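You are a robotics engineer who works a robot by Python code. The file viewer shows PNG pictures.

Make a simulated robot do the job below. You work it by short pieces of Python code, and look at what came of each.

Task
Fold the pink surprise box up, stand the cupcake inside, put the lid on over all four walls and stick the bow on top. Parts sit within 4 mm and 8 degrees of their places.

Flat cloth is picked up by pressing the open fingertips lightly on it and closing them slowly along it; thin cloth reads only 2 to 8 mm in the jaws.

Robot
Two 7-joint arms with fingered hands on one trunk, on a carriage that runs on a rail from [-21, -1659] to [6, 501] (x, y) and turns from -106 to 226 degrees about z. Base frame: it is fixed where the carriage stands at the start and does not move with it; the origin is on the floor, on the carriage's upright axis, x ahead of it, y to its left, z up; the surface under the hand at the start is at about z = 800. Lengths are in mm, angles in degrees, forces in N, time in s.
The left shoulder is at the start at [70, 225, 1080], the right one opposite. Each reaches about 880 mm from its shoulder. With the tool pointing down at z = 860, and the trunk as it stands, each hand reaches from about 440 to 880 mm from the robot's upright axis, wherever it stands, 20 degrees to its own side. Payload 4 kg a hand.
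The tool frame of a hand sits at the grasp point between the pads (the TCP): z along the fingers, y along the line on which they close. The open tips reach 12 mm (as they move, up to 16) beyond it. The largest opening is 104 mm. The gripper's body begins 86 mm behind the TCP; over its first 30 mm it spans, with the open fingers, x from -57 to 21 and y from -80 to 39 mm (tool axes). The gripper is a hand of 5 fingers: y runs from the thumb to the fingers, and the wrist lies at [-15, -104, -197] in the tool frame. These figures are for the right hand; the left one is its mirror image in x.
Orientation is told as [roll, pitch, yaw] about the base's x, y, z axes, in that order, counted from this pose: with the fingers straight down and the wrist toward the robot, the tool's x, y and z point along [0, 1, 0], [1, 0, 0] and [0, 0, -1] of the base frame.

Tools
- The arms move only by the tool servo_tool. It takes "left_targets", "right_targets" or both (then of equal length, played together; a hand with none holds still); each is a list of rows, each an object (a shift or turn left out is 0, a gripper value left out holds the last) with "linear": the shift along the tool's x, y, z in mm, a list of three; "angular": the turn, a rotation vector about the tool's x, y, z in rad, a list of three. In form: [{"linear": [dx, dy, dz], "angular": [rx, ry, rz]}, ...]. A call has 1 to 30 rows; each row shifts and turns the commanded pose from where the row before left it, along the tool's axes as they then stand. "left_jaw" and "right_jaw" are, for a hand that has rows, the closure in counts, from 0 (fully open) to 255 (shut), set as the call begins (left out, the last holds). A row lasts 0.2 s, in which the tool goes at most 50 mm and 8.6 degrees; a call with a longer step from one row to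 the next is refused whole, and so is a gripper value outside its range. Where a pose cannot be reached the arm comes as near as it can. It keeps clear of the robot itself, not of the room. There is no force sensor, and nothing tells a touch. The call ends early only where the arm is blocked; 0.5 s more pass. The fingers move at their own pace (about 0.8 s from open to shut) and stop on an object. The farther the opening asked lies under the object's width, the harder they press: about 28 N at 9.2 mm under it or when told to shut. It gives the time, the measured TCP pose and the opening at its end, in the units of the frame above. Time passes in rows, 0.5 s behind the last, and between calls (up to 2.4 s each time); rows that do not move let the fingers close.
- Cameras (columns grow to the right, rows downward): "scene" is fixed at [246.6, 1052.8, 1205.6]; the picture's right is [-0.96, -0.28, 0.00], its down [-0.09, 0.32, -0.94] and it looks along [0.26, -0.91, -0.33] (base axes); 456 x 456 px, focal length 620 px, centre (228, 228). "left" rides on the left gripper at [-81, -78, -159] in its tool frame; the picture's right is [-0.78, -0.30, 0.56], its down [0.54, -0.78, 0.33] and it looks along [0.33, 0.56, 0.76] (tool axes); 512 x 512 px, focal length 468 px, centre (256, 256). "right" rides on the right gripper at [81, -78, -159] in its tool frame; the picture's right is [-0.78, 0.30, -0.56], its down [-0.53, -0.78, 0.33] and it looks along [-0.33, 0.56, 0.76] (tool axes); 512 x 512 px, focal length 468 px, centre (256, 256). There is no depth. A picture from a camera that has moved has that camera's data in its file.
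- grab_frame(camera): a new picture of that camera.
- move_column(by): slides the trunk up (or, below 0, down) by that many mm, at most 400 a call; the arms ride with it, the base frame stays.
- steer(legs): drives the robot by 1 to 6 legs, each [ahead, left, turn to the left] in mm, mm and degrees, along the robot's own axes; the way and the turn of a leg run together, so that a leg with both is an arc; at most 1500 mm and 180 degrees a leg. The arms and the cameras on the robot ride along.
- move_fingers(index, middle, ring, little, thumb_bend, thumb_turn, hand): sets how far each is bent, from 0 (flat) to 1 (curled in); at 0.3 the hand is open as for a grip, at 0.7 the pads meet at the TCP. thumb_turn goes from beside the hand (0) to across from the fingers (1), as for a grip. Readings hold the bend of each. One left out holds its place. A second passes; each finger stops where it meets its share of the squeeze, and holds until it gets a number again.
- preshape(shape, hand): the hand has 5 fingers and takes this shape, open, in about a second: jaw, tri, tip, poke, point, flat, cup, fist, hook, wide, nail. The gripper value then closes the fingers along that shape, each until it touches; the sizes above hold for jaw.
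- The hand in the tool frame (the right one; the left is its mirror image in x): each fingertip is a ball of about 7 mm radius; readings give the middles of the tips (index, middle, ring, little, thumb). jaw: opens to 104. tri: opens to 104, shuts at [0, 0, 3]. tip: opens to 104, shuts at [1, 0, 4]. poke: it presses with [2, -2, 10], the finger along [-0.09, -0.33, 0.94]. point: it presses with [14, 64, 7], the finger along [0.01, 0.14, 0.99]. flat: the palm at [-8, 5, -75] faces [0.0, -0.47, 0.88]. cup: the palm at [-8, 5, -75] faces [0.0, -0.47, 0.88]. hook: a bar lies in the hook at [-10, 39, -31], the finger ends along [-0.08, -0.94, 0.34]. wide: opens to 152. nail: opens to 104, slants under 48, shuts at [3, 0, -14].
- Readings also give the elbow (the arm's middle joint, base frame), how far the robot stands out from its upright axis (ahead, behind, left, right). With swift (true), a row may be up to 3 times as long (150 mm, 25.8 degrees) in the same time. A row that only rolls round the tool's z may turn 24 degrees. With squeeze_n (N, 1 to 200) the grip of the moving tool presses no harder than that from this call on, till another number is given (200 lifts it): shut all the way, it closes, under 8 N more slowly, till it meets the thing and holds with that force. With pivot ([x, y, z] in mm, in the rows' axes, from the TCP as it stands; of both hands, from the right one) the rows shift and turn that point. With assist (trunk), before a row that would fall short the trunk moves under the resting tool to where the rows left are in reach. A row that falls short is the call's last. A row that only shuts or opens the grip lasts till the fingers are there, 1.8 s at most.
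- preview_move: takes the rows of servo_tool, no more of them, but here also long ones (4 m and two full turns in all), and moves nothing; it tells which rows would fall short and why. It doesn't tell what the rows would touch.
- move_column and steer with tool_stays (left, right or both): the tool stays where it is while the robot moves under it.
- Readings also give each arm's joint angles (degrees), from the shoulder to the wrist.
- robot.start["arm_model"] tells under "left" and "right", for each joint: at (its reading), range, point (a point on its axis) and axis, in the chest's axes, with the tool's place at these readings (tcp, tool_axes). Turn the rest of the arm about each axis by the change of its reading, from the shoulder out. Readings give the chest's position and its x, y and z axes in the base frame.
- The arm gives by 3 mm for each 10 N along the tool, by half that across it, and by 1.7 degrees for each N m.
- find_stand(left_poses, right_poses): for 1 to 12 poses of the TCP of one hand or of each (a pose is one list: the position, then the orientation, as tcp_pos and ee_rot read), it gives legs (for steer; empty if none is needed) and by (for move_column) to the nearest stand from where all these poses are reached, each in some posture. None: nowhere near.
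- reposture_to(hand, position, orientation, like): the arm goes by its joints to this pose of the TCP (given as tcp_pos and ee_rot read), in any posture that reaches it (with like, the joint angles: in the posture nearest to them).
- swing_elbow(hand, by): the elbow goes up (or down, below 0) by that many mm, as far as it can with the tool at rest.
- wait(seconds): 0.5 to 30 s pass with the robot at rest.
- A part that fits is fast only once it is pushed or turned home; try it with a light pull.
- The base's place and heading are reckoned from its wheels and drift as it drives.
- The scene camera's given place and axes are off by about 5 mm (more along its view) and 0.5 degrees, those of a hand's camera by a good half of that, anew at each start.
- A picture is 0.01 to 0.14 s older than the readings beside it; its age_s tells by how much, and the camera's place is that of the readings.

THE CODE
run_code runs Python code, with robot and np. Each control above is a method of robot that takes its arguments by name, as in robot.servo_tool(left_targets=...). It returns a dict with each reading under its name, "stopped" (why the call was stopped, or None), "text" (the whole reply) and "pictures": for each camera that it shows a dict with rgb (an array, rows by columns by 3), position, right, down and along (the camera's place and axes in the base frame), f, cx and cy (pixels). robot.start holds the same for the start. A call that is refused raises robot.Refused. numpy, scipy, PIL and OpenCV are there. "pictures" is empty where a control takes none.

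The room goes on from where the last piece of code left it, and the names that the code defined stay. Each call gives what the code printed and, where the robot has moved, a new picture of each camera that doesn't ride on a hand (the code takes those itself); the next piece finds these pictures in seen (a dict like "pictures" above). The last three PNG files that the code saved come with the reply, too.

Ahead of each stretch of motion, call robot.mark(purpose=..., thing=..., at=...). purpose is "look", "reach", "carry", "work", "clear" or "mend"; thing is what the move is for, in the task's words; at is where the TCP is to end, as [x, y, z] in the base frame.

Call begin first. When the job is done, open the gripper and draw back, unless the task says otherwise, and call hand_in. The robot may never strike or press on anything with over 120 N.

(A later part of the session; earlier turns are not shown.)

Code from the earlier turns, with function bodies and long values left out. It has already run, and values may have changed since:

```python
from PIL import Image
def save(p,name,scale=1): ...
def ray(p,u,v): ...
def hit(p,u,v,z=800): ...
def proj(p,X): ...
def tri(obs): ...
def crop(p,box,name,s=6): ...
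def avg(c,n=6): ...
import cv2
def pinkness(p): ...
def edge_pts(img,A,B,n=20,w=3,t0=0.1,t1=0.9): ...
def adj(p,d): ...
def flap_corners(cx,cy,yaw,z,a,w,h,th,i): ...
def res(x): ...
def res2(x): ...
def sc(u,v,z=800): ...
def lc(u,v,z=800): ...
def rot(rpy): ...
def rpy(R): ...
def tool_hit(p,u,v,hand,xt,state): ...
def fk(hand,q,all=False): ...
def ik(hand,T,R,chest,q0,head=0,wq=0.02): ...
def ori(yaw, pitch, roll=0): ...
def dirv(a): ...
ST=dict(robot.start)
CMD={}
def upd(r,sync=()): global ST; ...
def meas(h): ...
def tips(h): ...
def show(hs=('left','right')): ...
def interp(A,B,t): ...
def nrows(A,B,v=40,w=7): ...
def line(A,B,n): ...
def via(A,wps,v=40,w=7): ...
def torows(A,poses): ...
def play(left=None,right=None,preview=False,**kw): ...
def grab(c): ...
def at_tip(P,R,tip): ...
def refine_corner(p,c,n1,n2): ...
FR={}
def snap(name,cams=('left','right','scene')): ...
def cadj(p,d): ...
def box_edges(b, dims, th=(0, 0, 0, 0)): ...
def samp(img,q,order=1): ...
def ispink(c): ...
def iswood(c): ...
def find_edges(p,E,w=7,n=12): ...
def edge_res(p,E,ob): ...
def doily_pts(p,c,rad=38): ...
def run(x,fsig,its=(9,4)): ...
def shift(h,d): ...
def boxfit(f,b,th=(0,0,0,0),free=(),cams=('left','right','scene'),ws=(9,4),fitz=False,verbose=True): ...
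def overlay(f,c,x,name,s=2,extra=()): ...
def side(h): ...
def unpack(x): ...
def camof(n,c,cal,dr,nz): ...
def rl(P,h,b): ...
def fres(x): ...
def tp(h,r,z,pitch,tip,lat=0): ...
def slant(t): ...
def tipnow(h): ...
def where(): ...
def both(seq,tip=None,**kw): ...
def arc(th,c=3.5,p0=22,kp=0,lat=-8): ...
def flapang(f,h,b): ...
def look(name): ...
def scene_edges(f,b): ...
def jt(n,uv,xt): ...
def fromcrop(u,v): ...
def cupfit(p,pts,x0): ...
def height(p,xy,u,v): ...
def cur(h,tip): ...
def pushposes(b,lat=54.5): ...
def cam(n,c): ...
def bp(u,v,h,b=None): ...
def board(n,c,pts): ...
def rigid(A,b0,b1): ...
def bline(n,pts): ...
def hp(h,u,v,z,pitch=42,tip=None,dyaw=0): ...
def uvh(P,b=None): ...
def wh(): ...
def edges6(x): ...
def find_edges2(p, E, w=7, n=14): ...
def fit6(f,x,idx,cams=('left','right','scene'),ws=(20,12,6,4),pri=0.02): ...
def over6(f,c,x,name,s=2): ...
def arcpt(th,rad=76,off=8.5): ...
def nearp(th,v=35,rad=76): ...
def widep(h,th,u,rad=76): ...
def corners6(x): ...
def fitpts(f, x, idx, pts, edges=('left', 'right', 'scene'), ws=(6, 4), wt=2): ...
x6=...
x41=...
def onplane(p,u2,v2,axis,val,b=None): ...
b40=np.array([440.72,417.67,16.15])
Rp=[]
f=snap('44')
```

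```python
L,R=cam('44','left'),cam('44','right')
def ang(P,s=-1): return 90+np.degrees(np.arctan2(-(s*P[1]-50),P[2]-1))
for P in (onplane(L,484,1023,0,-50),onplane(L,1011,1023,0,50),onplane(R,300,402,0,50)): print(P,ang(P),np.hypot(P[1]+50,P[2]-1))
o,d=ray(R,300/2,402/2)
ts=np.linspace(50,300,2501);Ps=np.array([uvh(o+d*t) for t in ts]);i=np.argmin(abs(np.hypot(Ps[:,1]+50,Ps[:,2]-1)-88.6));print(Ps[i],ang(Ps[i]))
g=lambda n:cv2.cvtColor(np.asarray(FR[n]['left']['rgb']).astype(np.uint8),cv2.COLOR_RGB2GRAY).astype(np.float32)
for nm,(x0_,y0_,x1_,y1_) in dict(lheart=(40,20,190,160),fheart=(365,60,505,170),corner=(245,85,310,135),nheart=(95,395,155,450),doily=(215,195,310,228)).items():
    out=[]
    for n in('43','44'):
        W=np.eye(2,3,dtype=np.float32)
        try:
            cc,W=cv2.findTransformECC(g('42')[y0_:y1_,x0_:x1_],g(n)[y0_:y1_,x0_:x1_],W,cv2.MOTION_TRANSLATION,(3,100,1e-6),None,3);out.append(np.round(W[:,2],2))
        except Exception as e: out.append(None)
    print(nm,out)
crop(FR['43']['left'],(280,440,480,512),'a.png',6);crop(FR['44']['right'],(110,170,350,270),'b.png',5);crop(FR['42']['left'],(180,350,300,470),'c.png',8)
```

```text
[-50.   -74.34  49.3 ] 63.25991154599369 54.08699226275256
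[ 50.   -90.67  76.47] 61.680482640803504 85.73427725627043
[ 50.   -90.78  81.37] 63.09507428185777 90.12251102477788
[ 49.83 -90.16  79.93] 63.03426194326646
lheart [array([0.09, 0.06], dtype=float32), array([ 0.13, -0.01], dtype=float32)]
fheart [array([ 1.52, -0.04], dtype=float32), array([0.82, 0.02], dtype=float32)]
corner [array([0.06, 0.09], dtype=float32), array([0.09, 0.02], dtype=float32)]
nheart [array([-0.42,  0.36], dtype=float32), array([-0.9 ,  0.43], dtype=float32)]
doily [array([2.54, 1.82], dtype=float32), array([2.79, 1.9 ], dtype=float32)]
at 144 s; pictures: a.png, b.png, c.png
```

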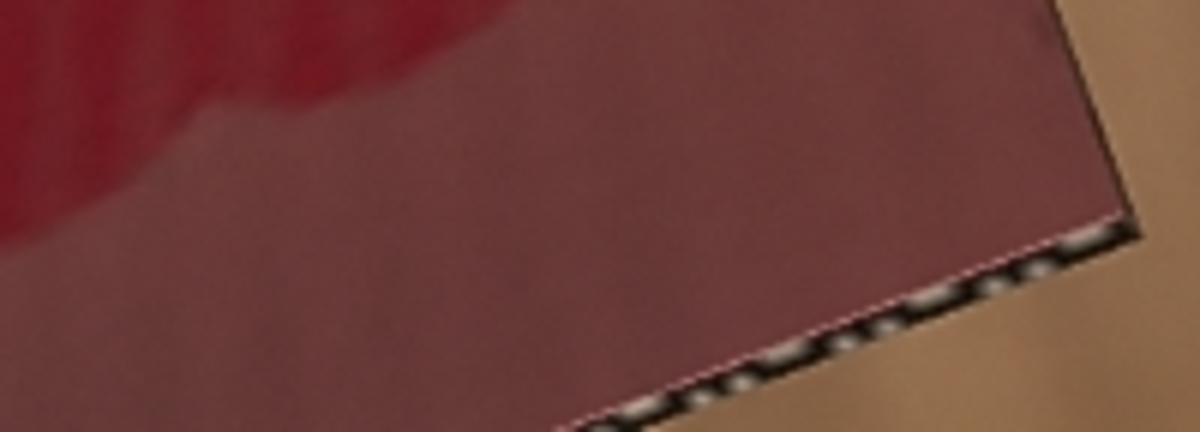

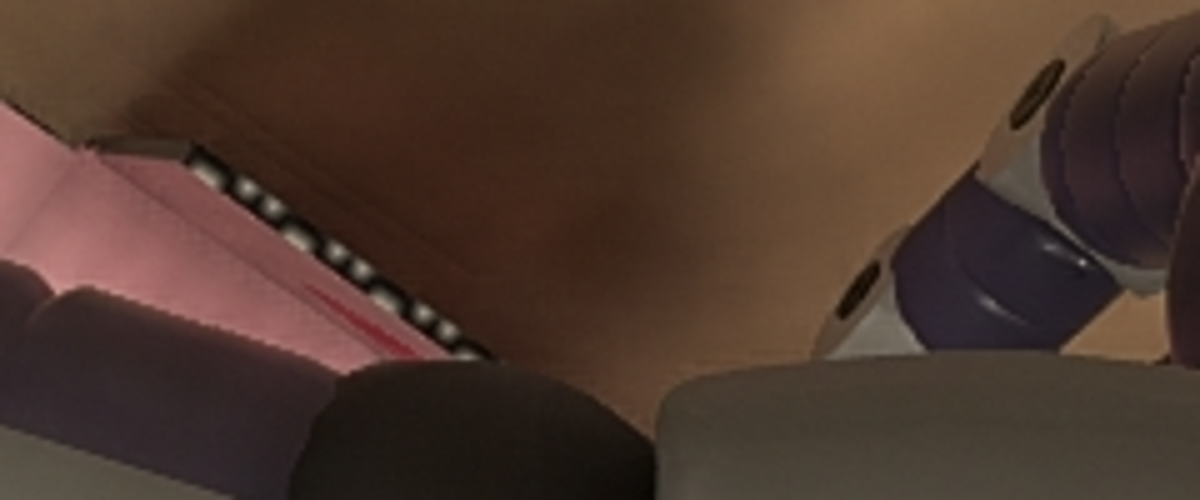

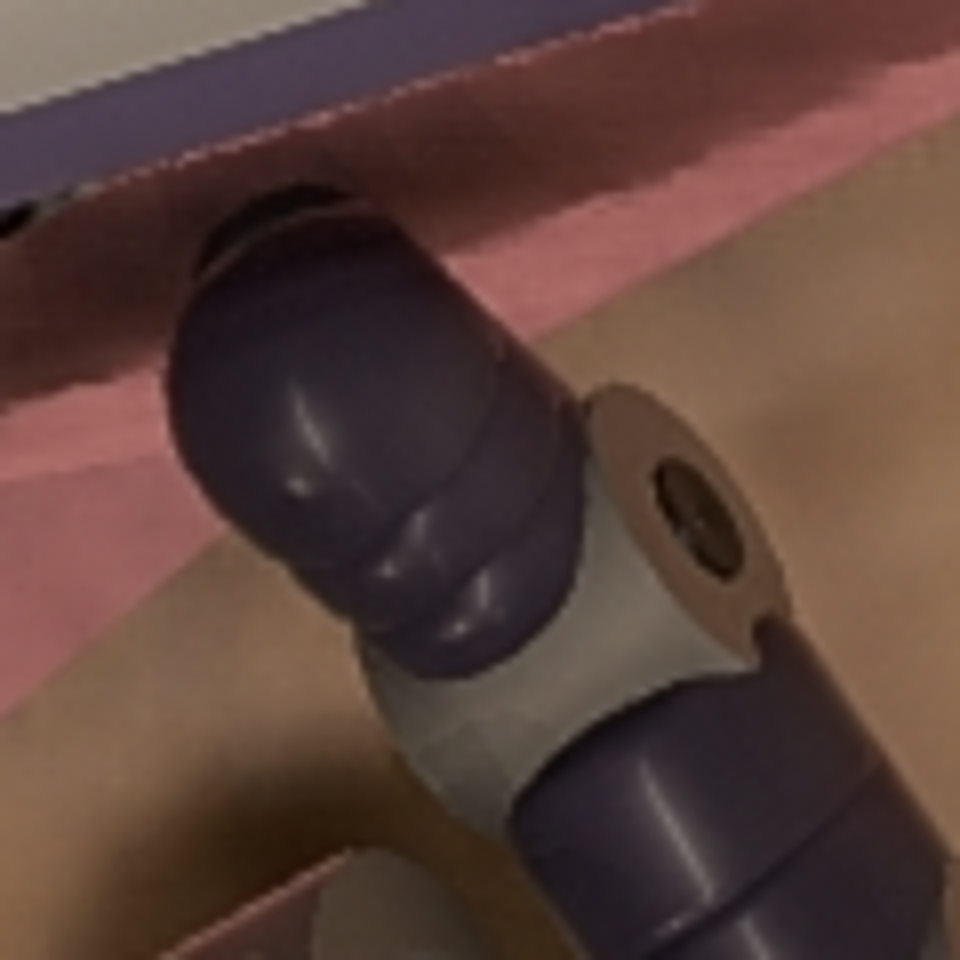

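```python
ims=[]
for n in ['0','1','2','3','22','23','25','26','27','29']:
    if n in FR:
        for c in('left','right'):
            if c in FR[n]:
                im=cv2.resize(np.asarray(FR[n][c]['rgb']).astype(np.uint8),(340,340));cv2.putText(im,n+c,(5,20),0,.7,(255,255,0),2);ims.append(im)
print(len(ims),list(FR))
while len(ims)%5: ims.append(np.zeros_like(ims[0]))
Image.fromarray(np.vstack([np.hstack(ims[i:i+5]) for i in range(0,len(ims),5)])).save('a.png')
```

```text
16 ['0', '3', '4', '5', '6', '7', '8', '9', '10', '11', '12', '13', '14', '15', '16', '17', '18', '19', '20', '21', '22', '23', '24', '25', '26', '27', '28', '29', '30', '31', '32', '33', '34', '35', '36', '37', '38', '39', '40', '41', '42', '43', '44']
at 144 s; pictures: a.png
```

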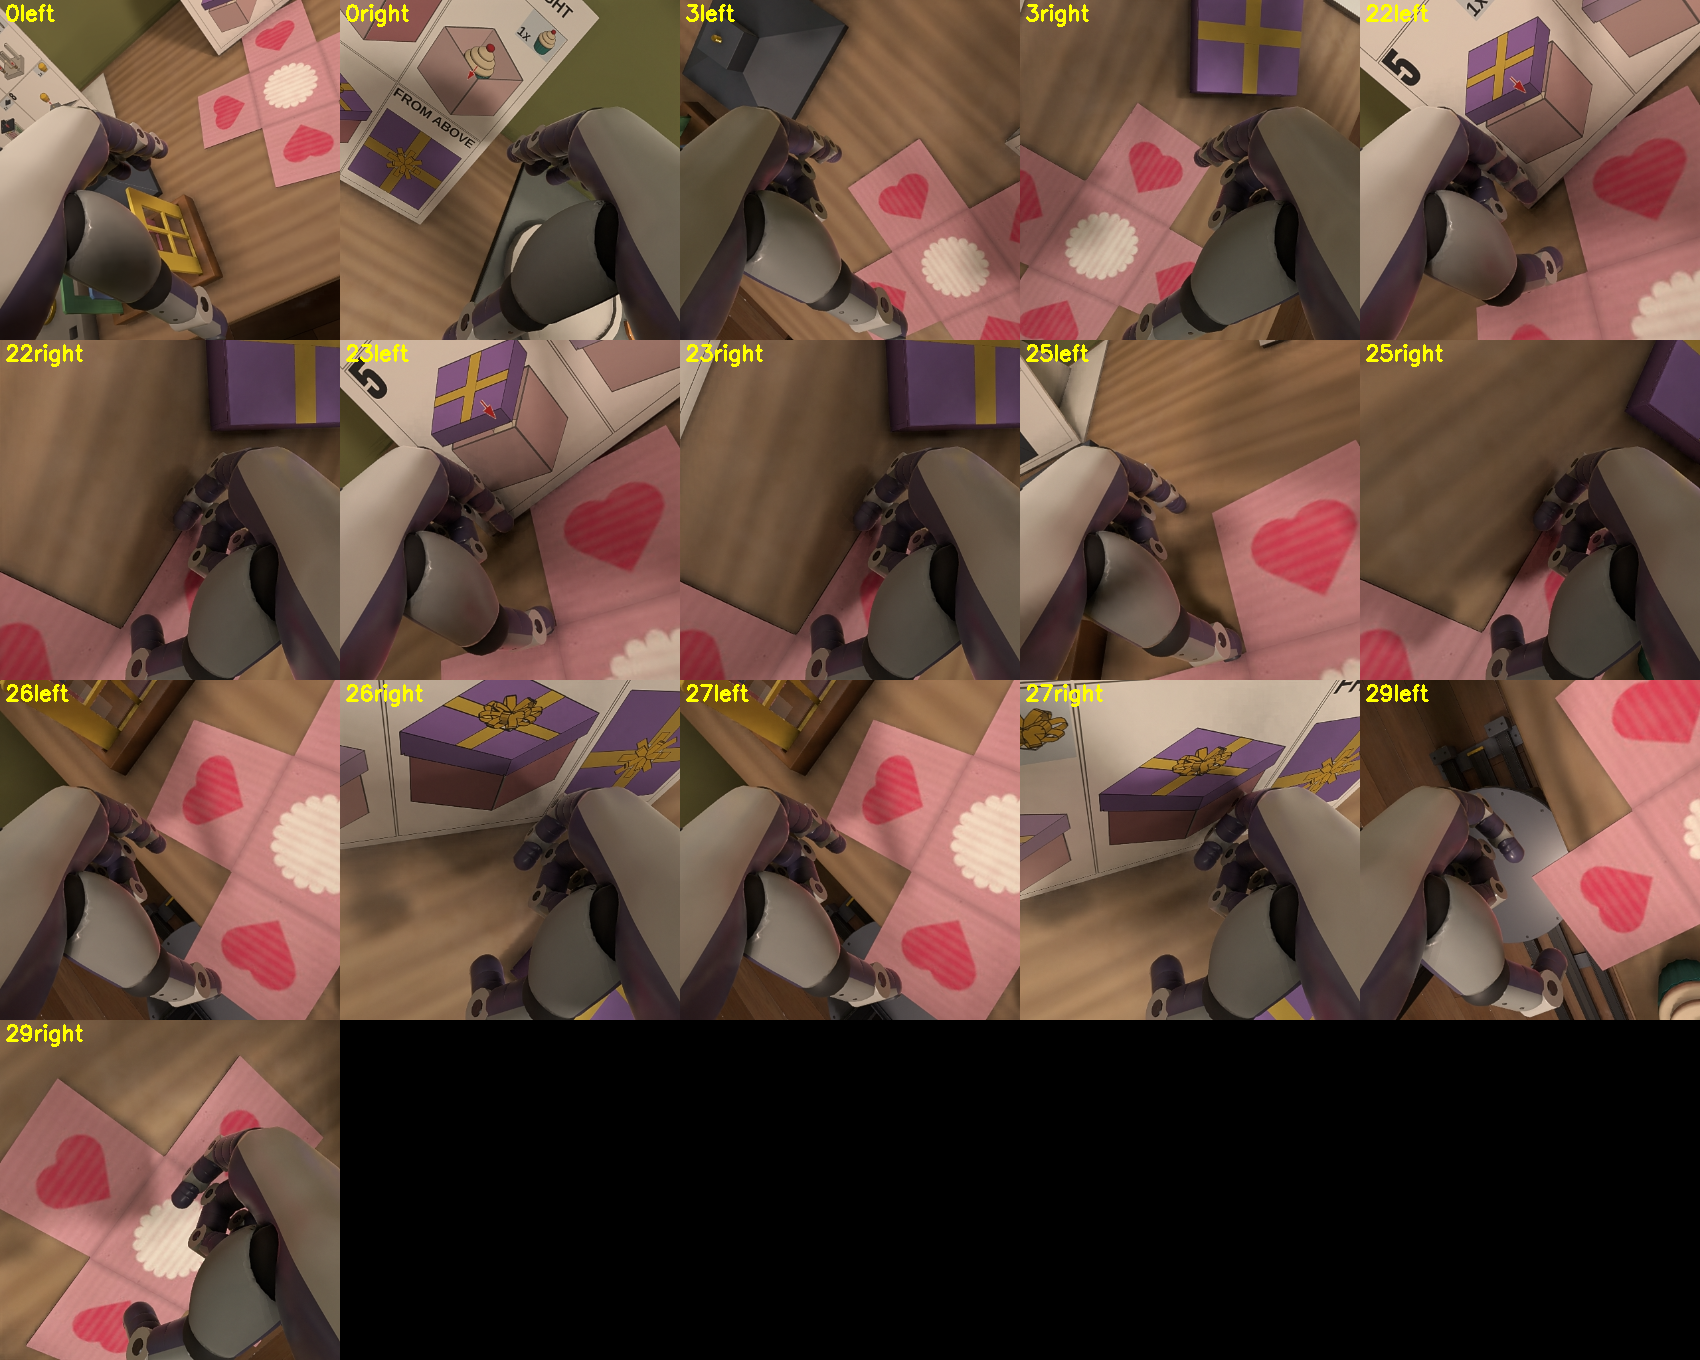

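```python
robot.mark(purpose='work',thing='base of the box',at=[float(v) for v in CMD['left'][0]])
r=upd(robot.move_fingers(hand='left',middle=0.58,ring=0.56,little=0.48))
print(ST['left_fingertips'],ST['left_bend']);print([np.round(uvh(t),1) for t in tips('left')]);wh()
Rp=[]
for th in (74,85,96,107,118,128,137,144,150):
    r_,z=arcpt(th,73,8.7);Rp.append(hp('right',-10+5*(th-63)/87,-r_,z,58+6*(th-63)/87,dyaw=1.3))
play(right=Rp,preview=True)
f=snap('45');save(f['right'],'a.png',2);save(f['left'],'b.png',2)
```

```text
[[-0.3, 35.3, -4.0], [9.6, 9.0, -18.9], [26.1, 5.4, -26.2], [42.9, -0.1, -36.8], [-101.4, -38.1, -60.1]] [0.52, 0.77, 0.78, 0.8, 0.34, 0.15]
[array([-0.6,  9.8,  9.1]), array([-10.3,   2.2,  38.4]), array([-26.9,   4.7,  46. ]), array([-43.8,   8.2,  57.3]), array([100.6,   2. , 101.1])]
left index [-0.56  9.81  9.1 ] thumb [100.62   2.03 101.06] err [-1.1  2.1  2.8] tool [-0.3 35.3 -4. ]
right index [-11.57 -91.09  64.59] thumb [ 91.15 -95.82 159.54] err [-1.2 -0.1  1.7] tool [-0.4 37.6 -3.8]
every row is in reach
right fingertips at the last pose, as now bent (base frame): [[428.0, 445.0, 848.0], [425.0, 422.0, 903.0], [411.0, 411.0, 910.0], [402.0, 404.0, 913.0], [531.0, 456.0, 940.0]]
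at 146 s; pictures: scene, a.png, b.png
```

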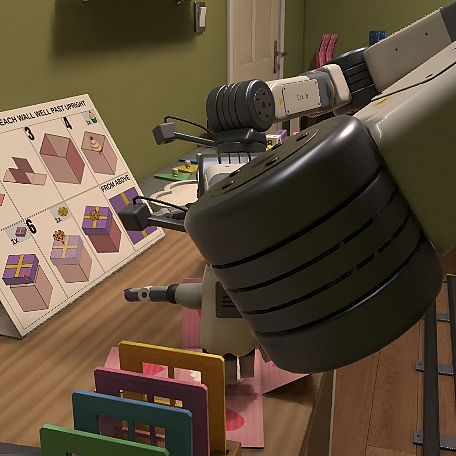

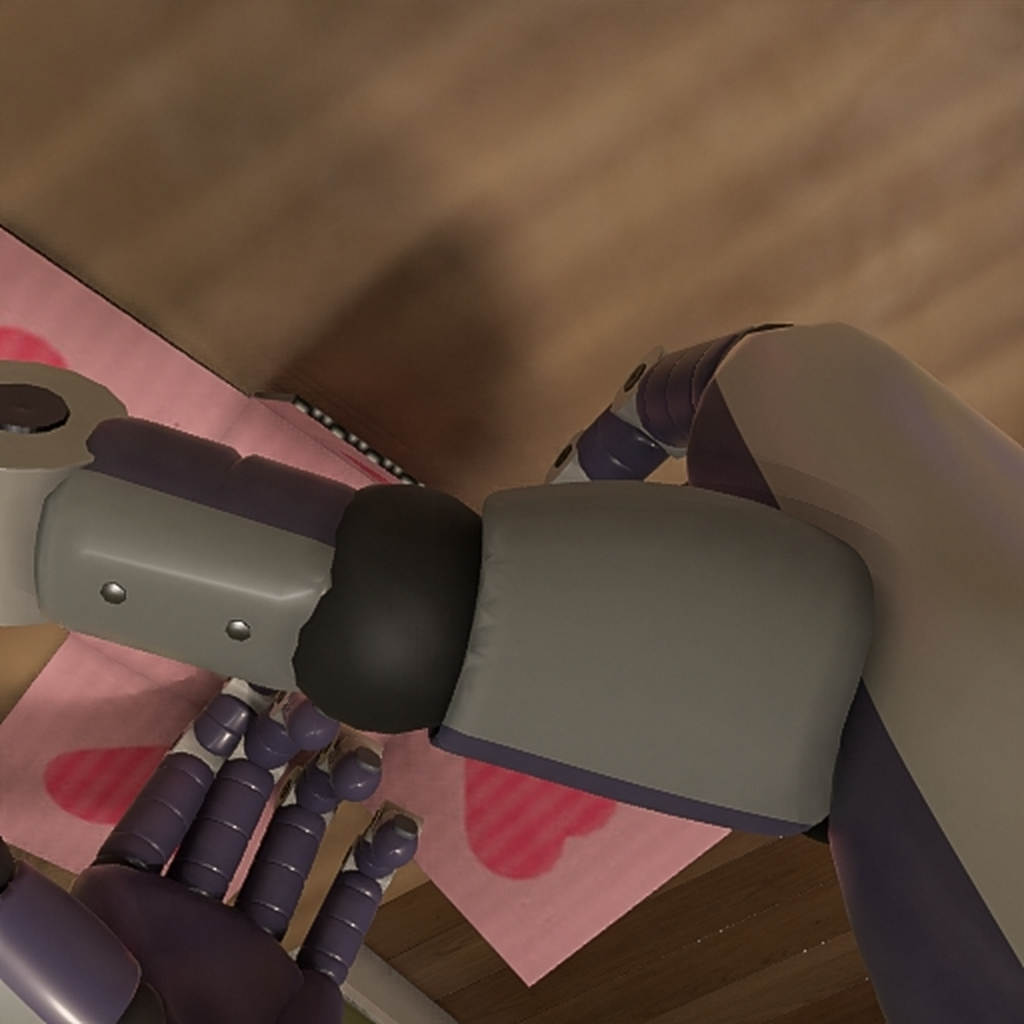

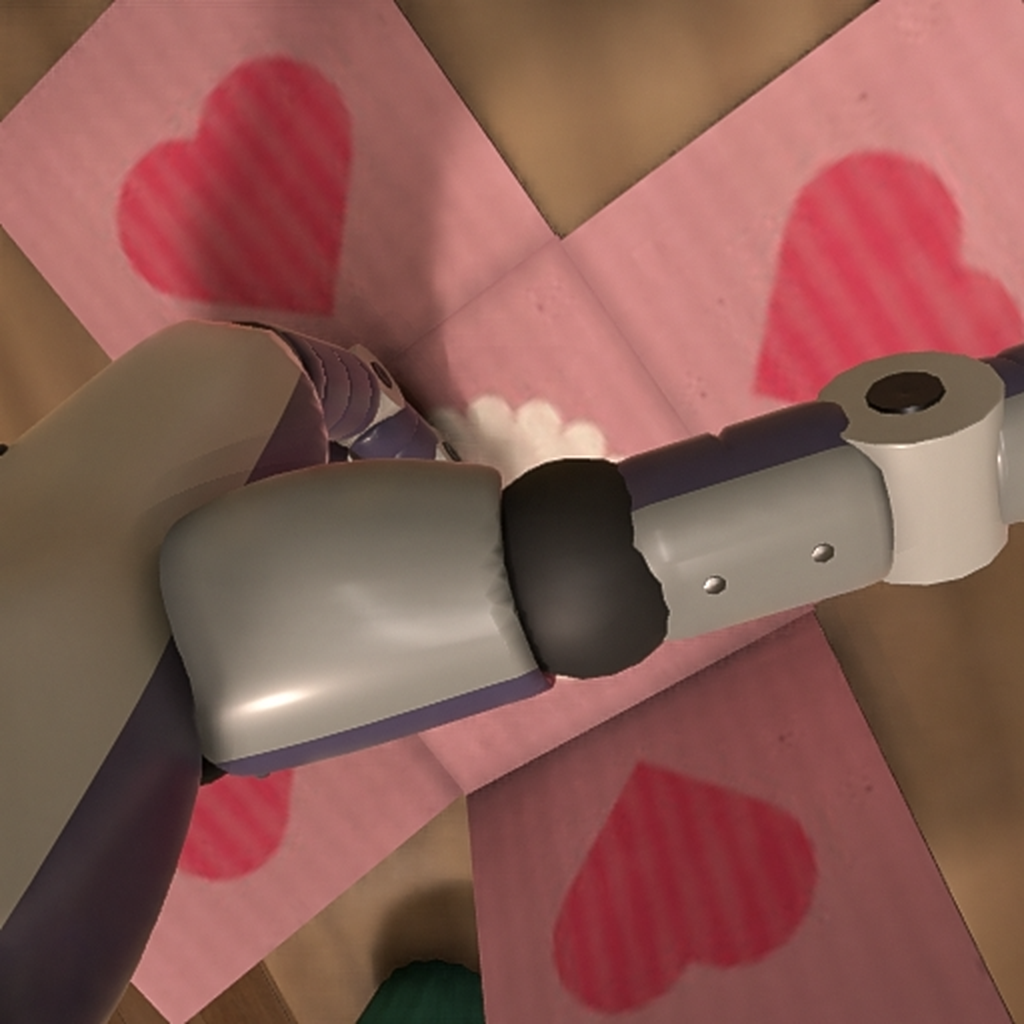

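```python
f=snap('45b');save(f['right'],'a.png',2)
r=robot.grab_frame(camera='right');print(r['text'][:1500])
```

```text
taken
at 146 s; pictures: a.png
```

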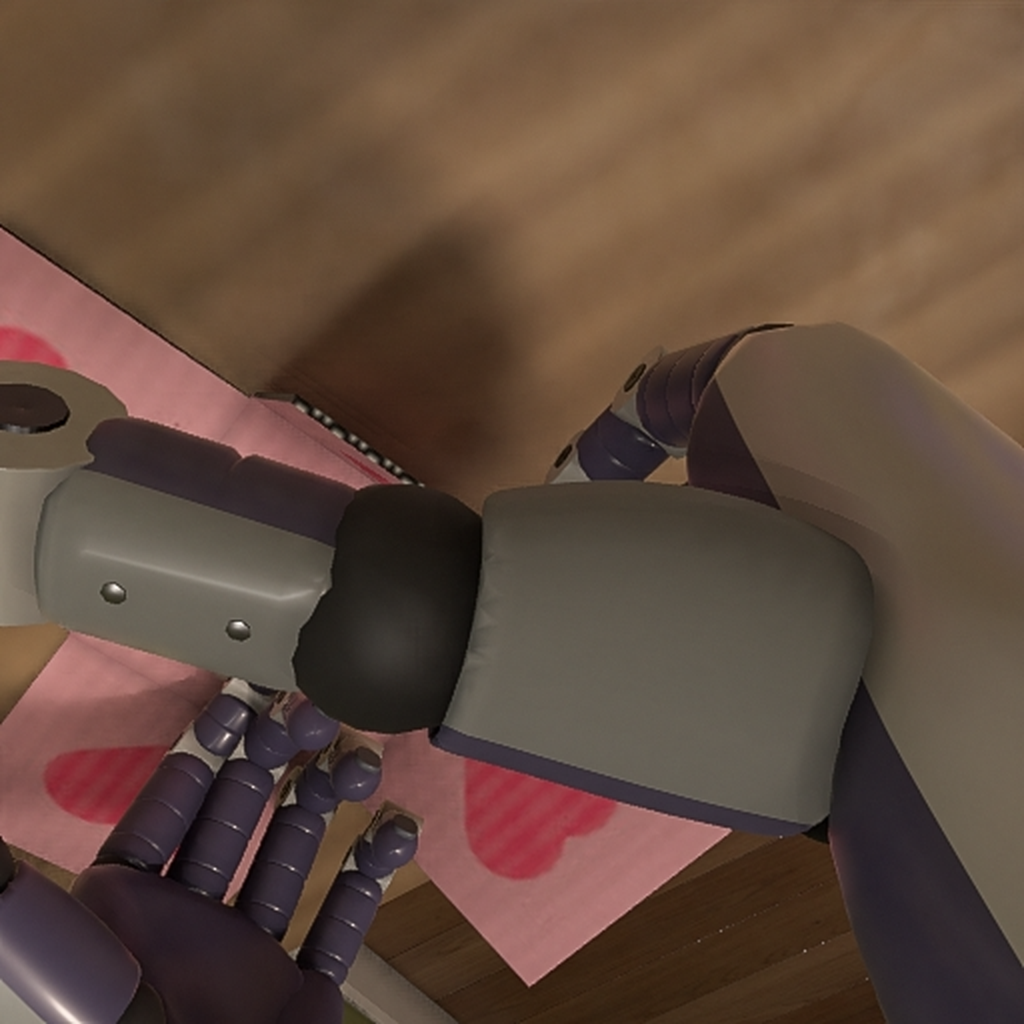

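```python
robot.mark(purpose='work',thing='right wall of the box',at=[float(v) for v in Rp[-1][0]])
r=play(right=Rp[:5])
print(ST['left_bend']);print([np.round(uvh(t),1) for t in tips('left')]);wh()
T=[uvh(t) for t in tips('left')[:4]]
n=np.array([-np.sin(np.radians(30)),np.cos(np.radians(30))])
clr=[-(np.array([t[1]+50,t[2]-1])@n)-7.8 for t in T];print(clr)
if min(clr)>1:
    r=play(right=Rp[5:]);wh();print(ST['left_bend'])
f=snap('46');save(f['right'],'a.png',2);save(f['left'],'b.png',2)
```

```text
[0.52, 0.61, 0.65, 0.65, 0.34, 0.15]
[array([-0.6,  9.7,  9.2]), array([-11.5,  -5.7,  16.3]), array([-28. ,  -2.5,  22. ]), array([-43.2,   7. ,  30.9]), array([100.6,   1.9, 101.2])]
left index [-0.59  9.71  9.2 ] thumb [100.6    1.93 101.16] err [-1.1  2.   2.9] tool [-0.3 35.3 -4. ]
right index [ -7.73 -23.64  70.64] thumb [ 94.54 -33.61 165.92] err [-0.7  0.9  0.7] tool [-0.2 38.6 -4.4]
[np.float64(14.95841662370199), np.float64(1.1210345542640683), np.float64(-2.247084534954899), np.float64(-5.208150984992807)]
at 147 s; pictures: scene, a.png, b.png
```

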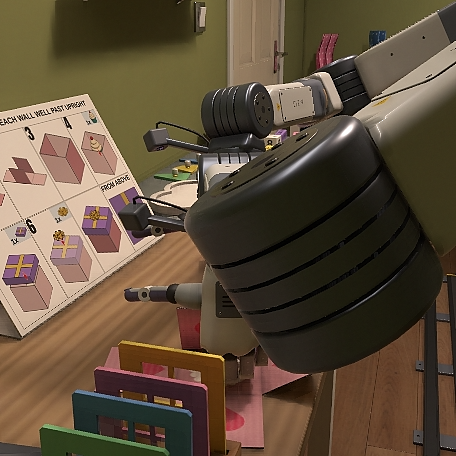

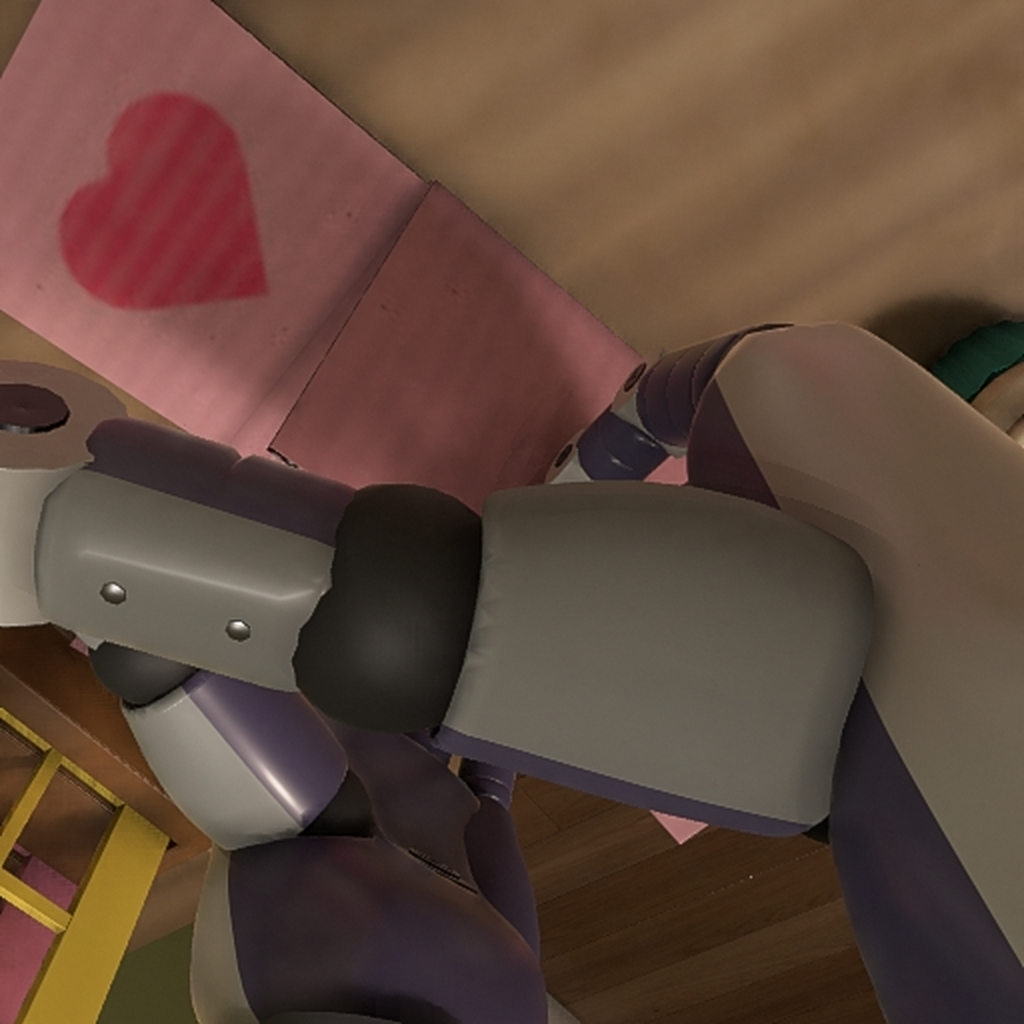

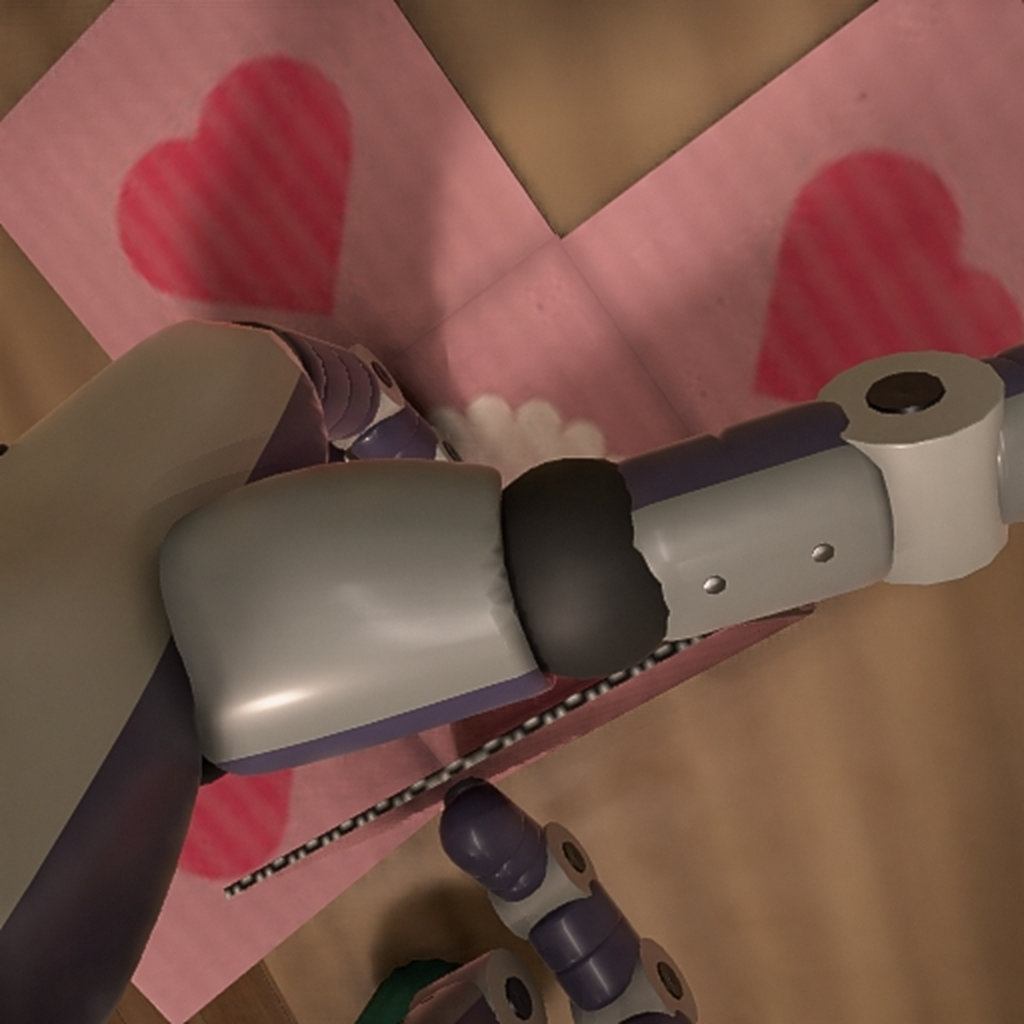

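```python
def rarc(th,rad=73):
    r_,z=arcpt(th,rad,8.7);return hp('right',-10+5*(th-63)/87,-r_,z,58+6*(th-63)/87,dyaw=1.3)
r=play(right=[rarc(t) for t in(124,130,136,141,146,150)]);wh();print(ST['left_bend'],[np.round(uvh(t),1) for t in tips('left')])
f=snap('47');save(f['right'],'a.png',2);save(f['left'],'b.png',2)
```

```text
left index [-0.49  9.69  9.2 ] thumb [100.69   1.91 101.16] err [-1.   2.   2.9] tool [-0.3 35.3 -4. ]
right index [-3.95  9.27 48.1 ] thumb [ 98.94  -5.29 140.89] err [1.3 0.6 1.5] tool [-0.1 37.1 -4.2]
[0.52, 0.59, 0.56, 0.47, 0.34, 0.15] [array([-0.5,  9.7,  9.2]), array([-12.7,  -5.3,  13.5]), array([-28.7,  -0.5,  12.7]), array([-43.9,  17.2,  12.1]), array([100.7,   1.9, 101.2])]
at 149 s; pictures: scene, a.png, b.png
```

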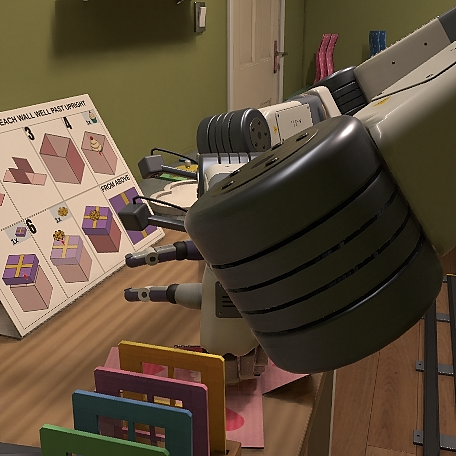

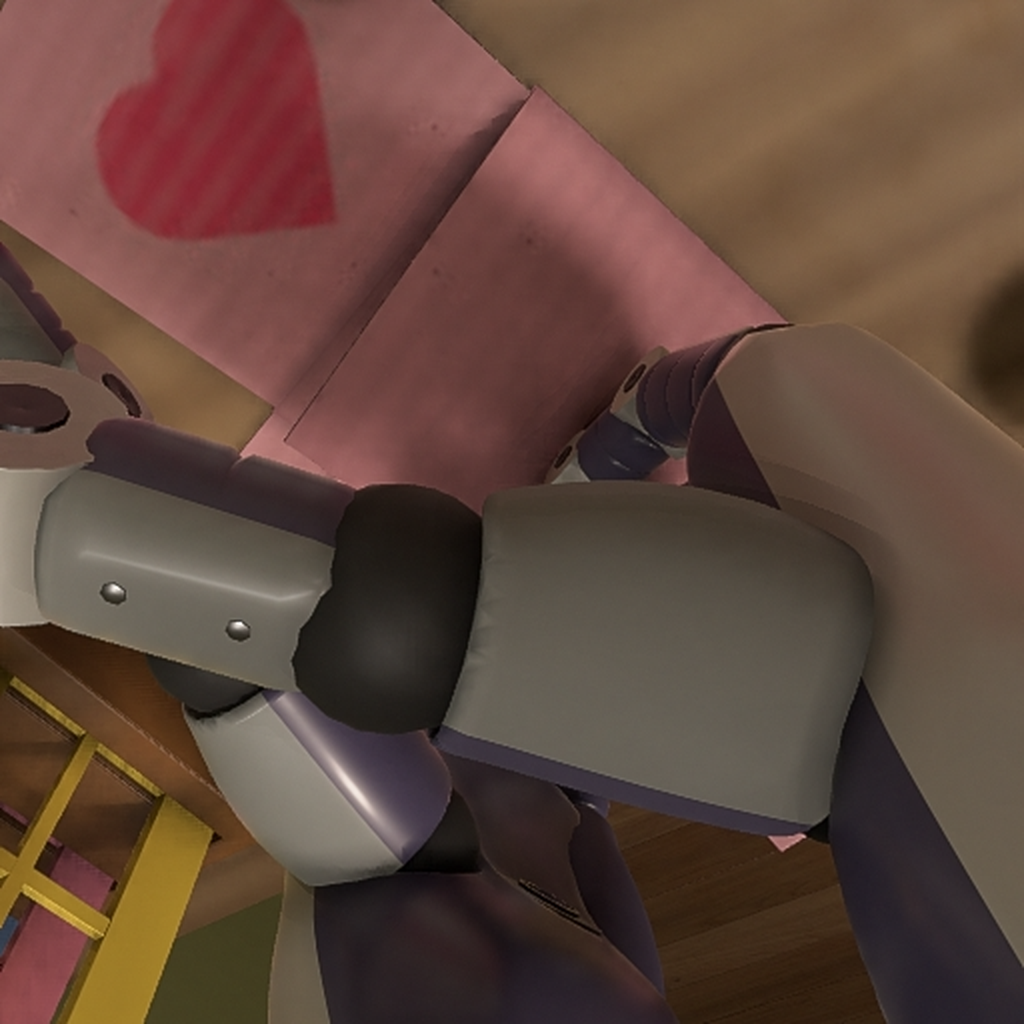

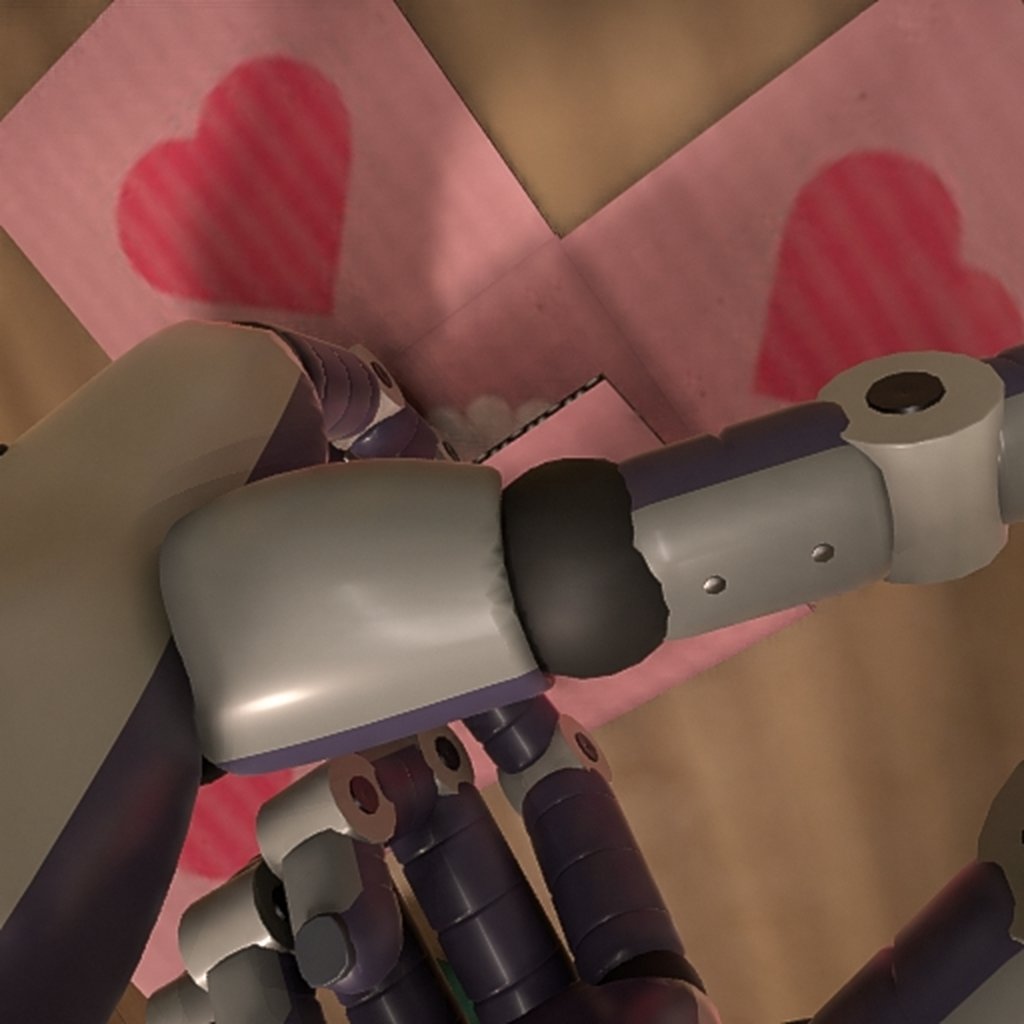

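```python
L,R=cam('47','left'),cam('47','right')
X,e=tri([(L,604/2,377/2),(R,286/2,440/2)]);P=uvh(X);print(P,e,np.hypot(P[1]+50,P[2]-1),ang(P))
Rp=[rarc(t) for t in(142,130,116,102,90,80)]
robot.mark(purpose='clear',thing='right wall of the box',at=[float(v) for v in Rp[-1][0]])
r=play(right=Rp);wh()
f=snap('48');save(f['right'],'a.png',2);save(f['left'],'b.png',2)
```

```text
[50.9  25.53 47.58] [array([ 0.1, -0.1]), array([0.1, 0.1])] 88.73623618002945 148.33512072194426
left index [-0.39  9.66  9.2 ] thumb [100.79   1.88 101.16] err [-0.9  2.   2.9] tool [-0.3 35.3 -4. ]
right index [ -8.33 -70.79  73.58] thumb [ 93.58 -78.02 168.3 ] err [0.8 0.5 0.6] tool [-0.1 37.1 -4.2]
at 150 s; pictures: scene, a.png, b.png
```

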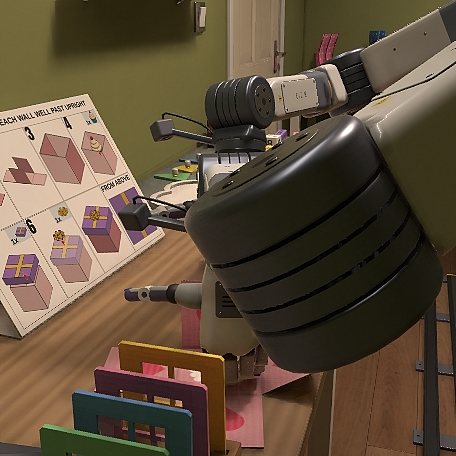

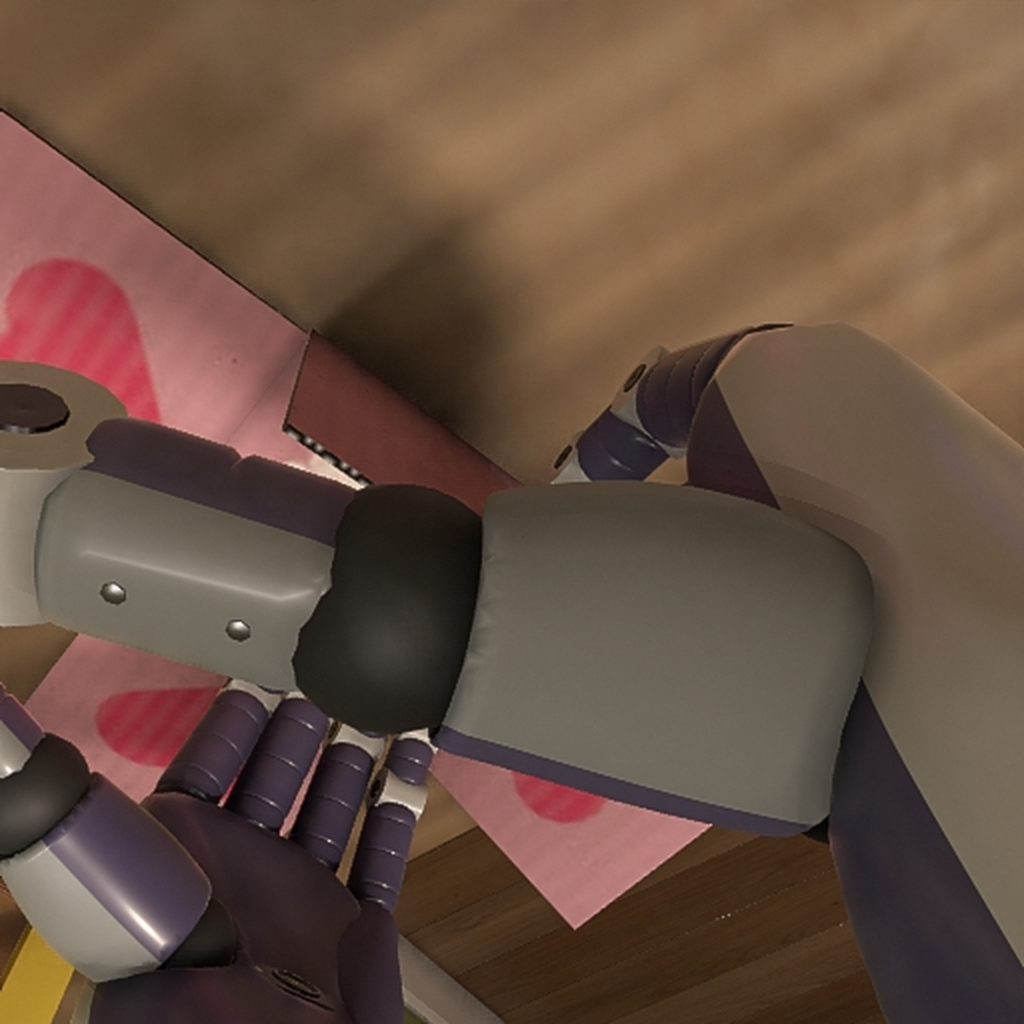

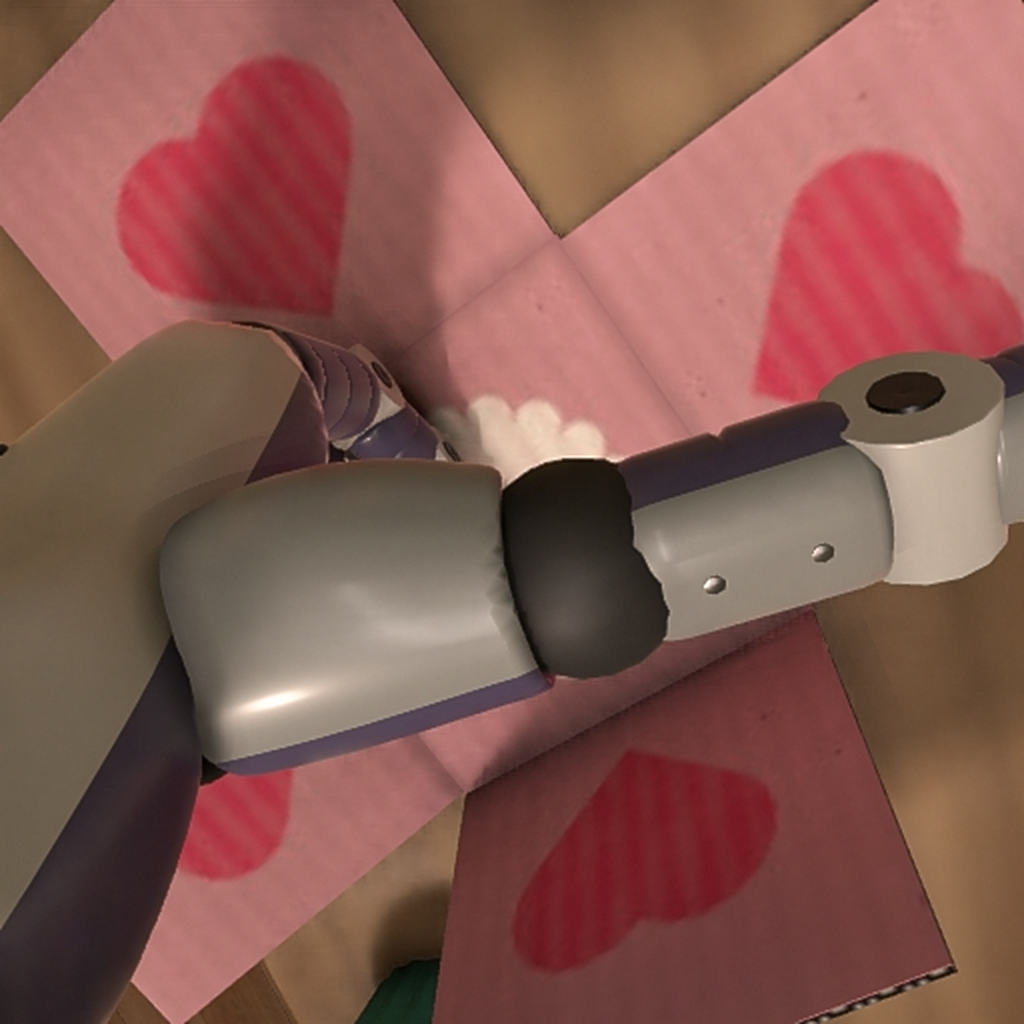

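```python
Rp=[rarc(t) for t in(68,56,45)]
robot.mark(purpose='clear',thing='right wall of the box',at=[float(v) for v in Rp[-1][0]])
r=play(right=Rp);wh()
f=snap('49');save(f['right'],'a.png',2);save(f['left'],'b.png',2)
```

```text
left index [-0.39  9.66  9.2 ] thumb [100.79   1.88 101.16] err [-0.9  2.   2.9] tool [-0.3 35.3 -4. ]
right index [ -10.58 -106.97   49.11] thumb [  91.51 -110.28  143.85] err [0.6 0.7 1.1] tool [-0.1 37.1 -4.2]
at 152 s; pictures: scene, a.png, b.png
```

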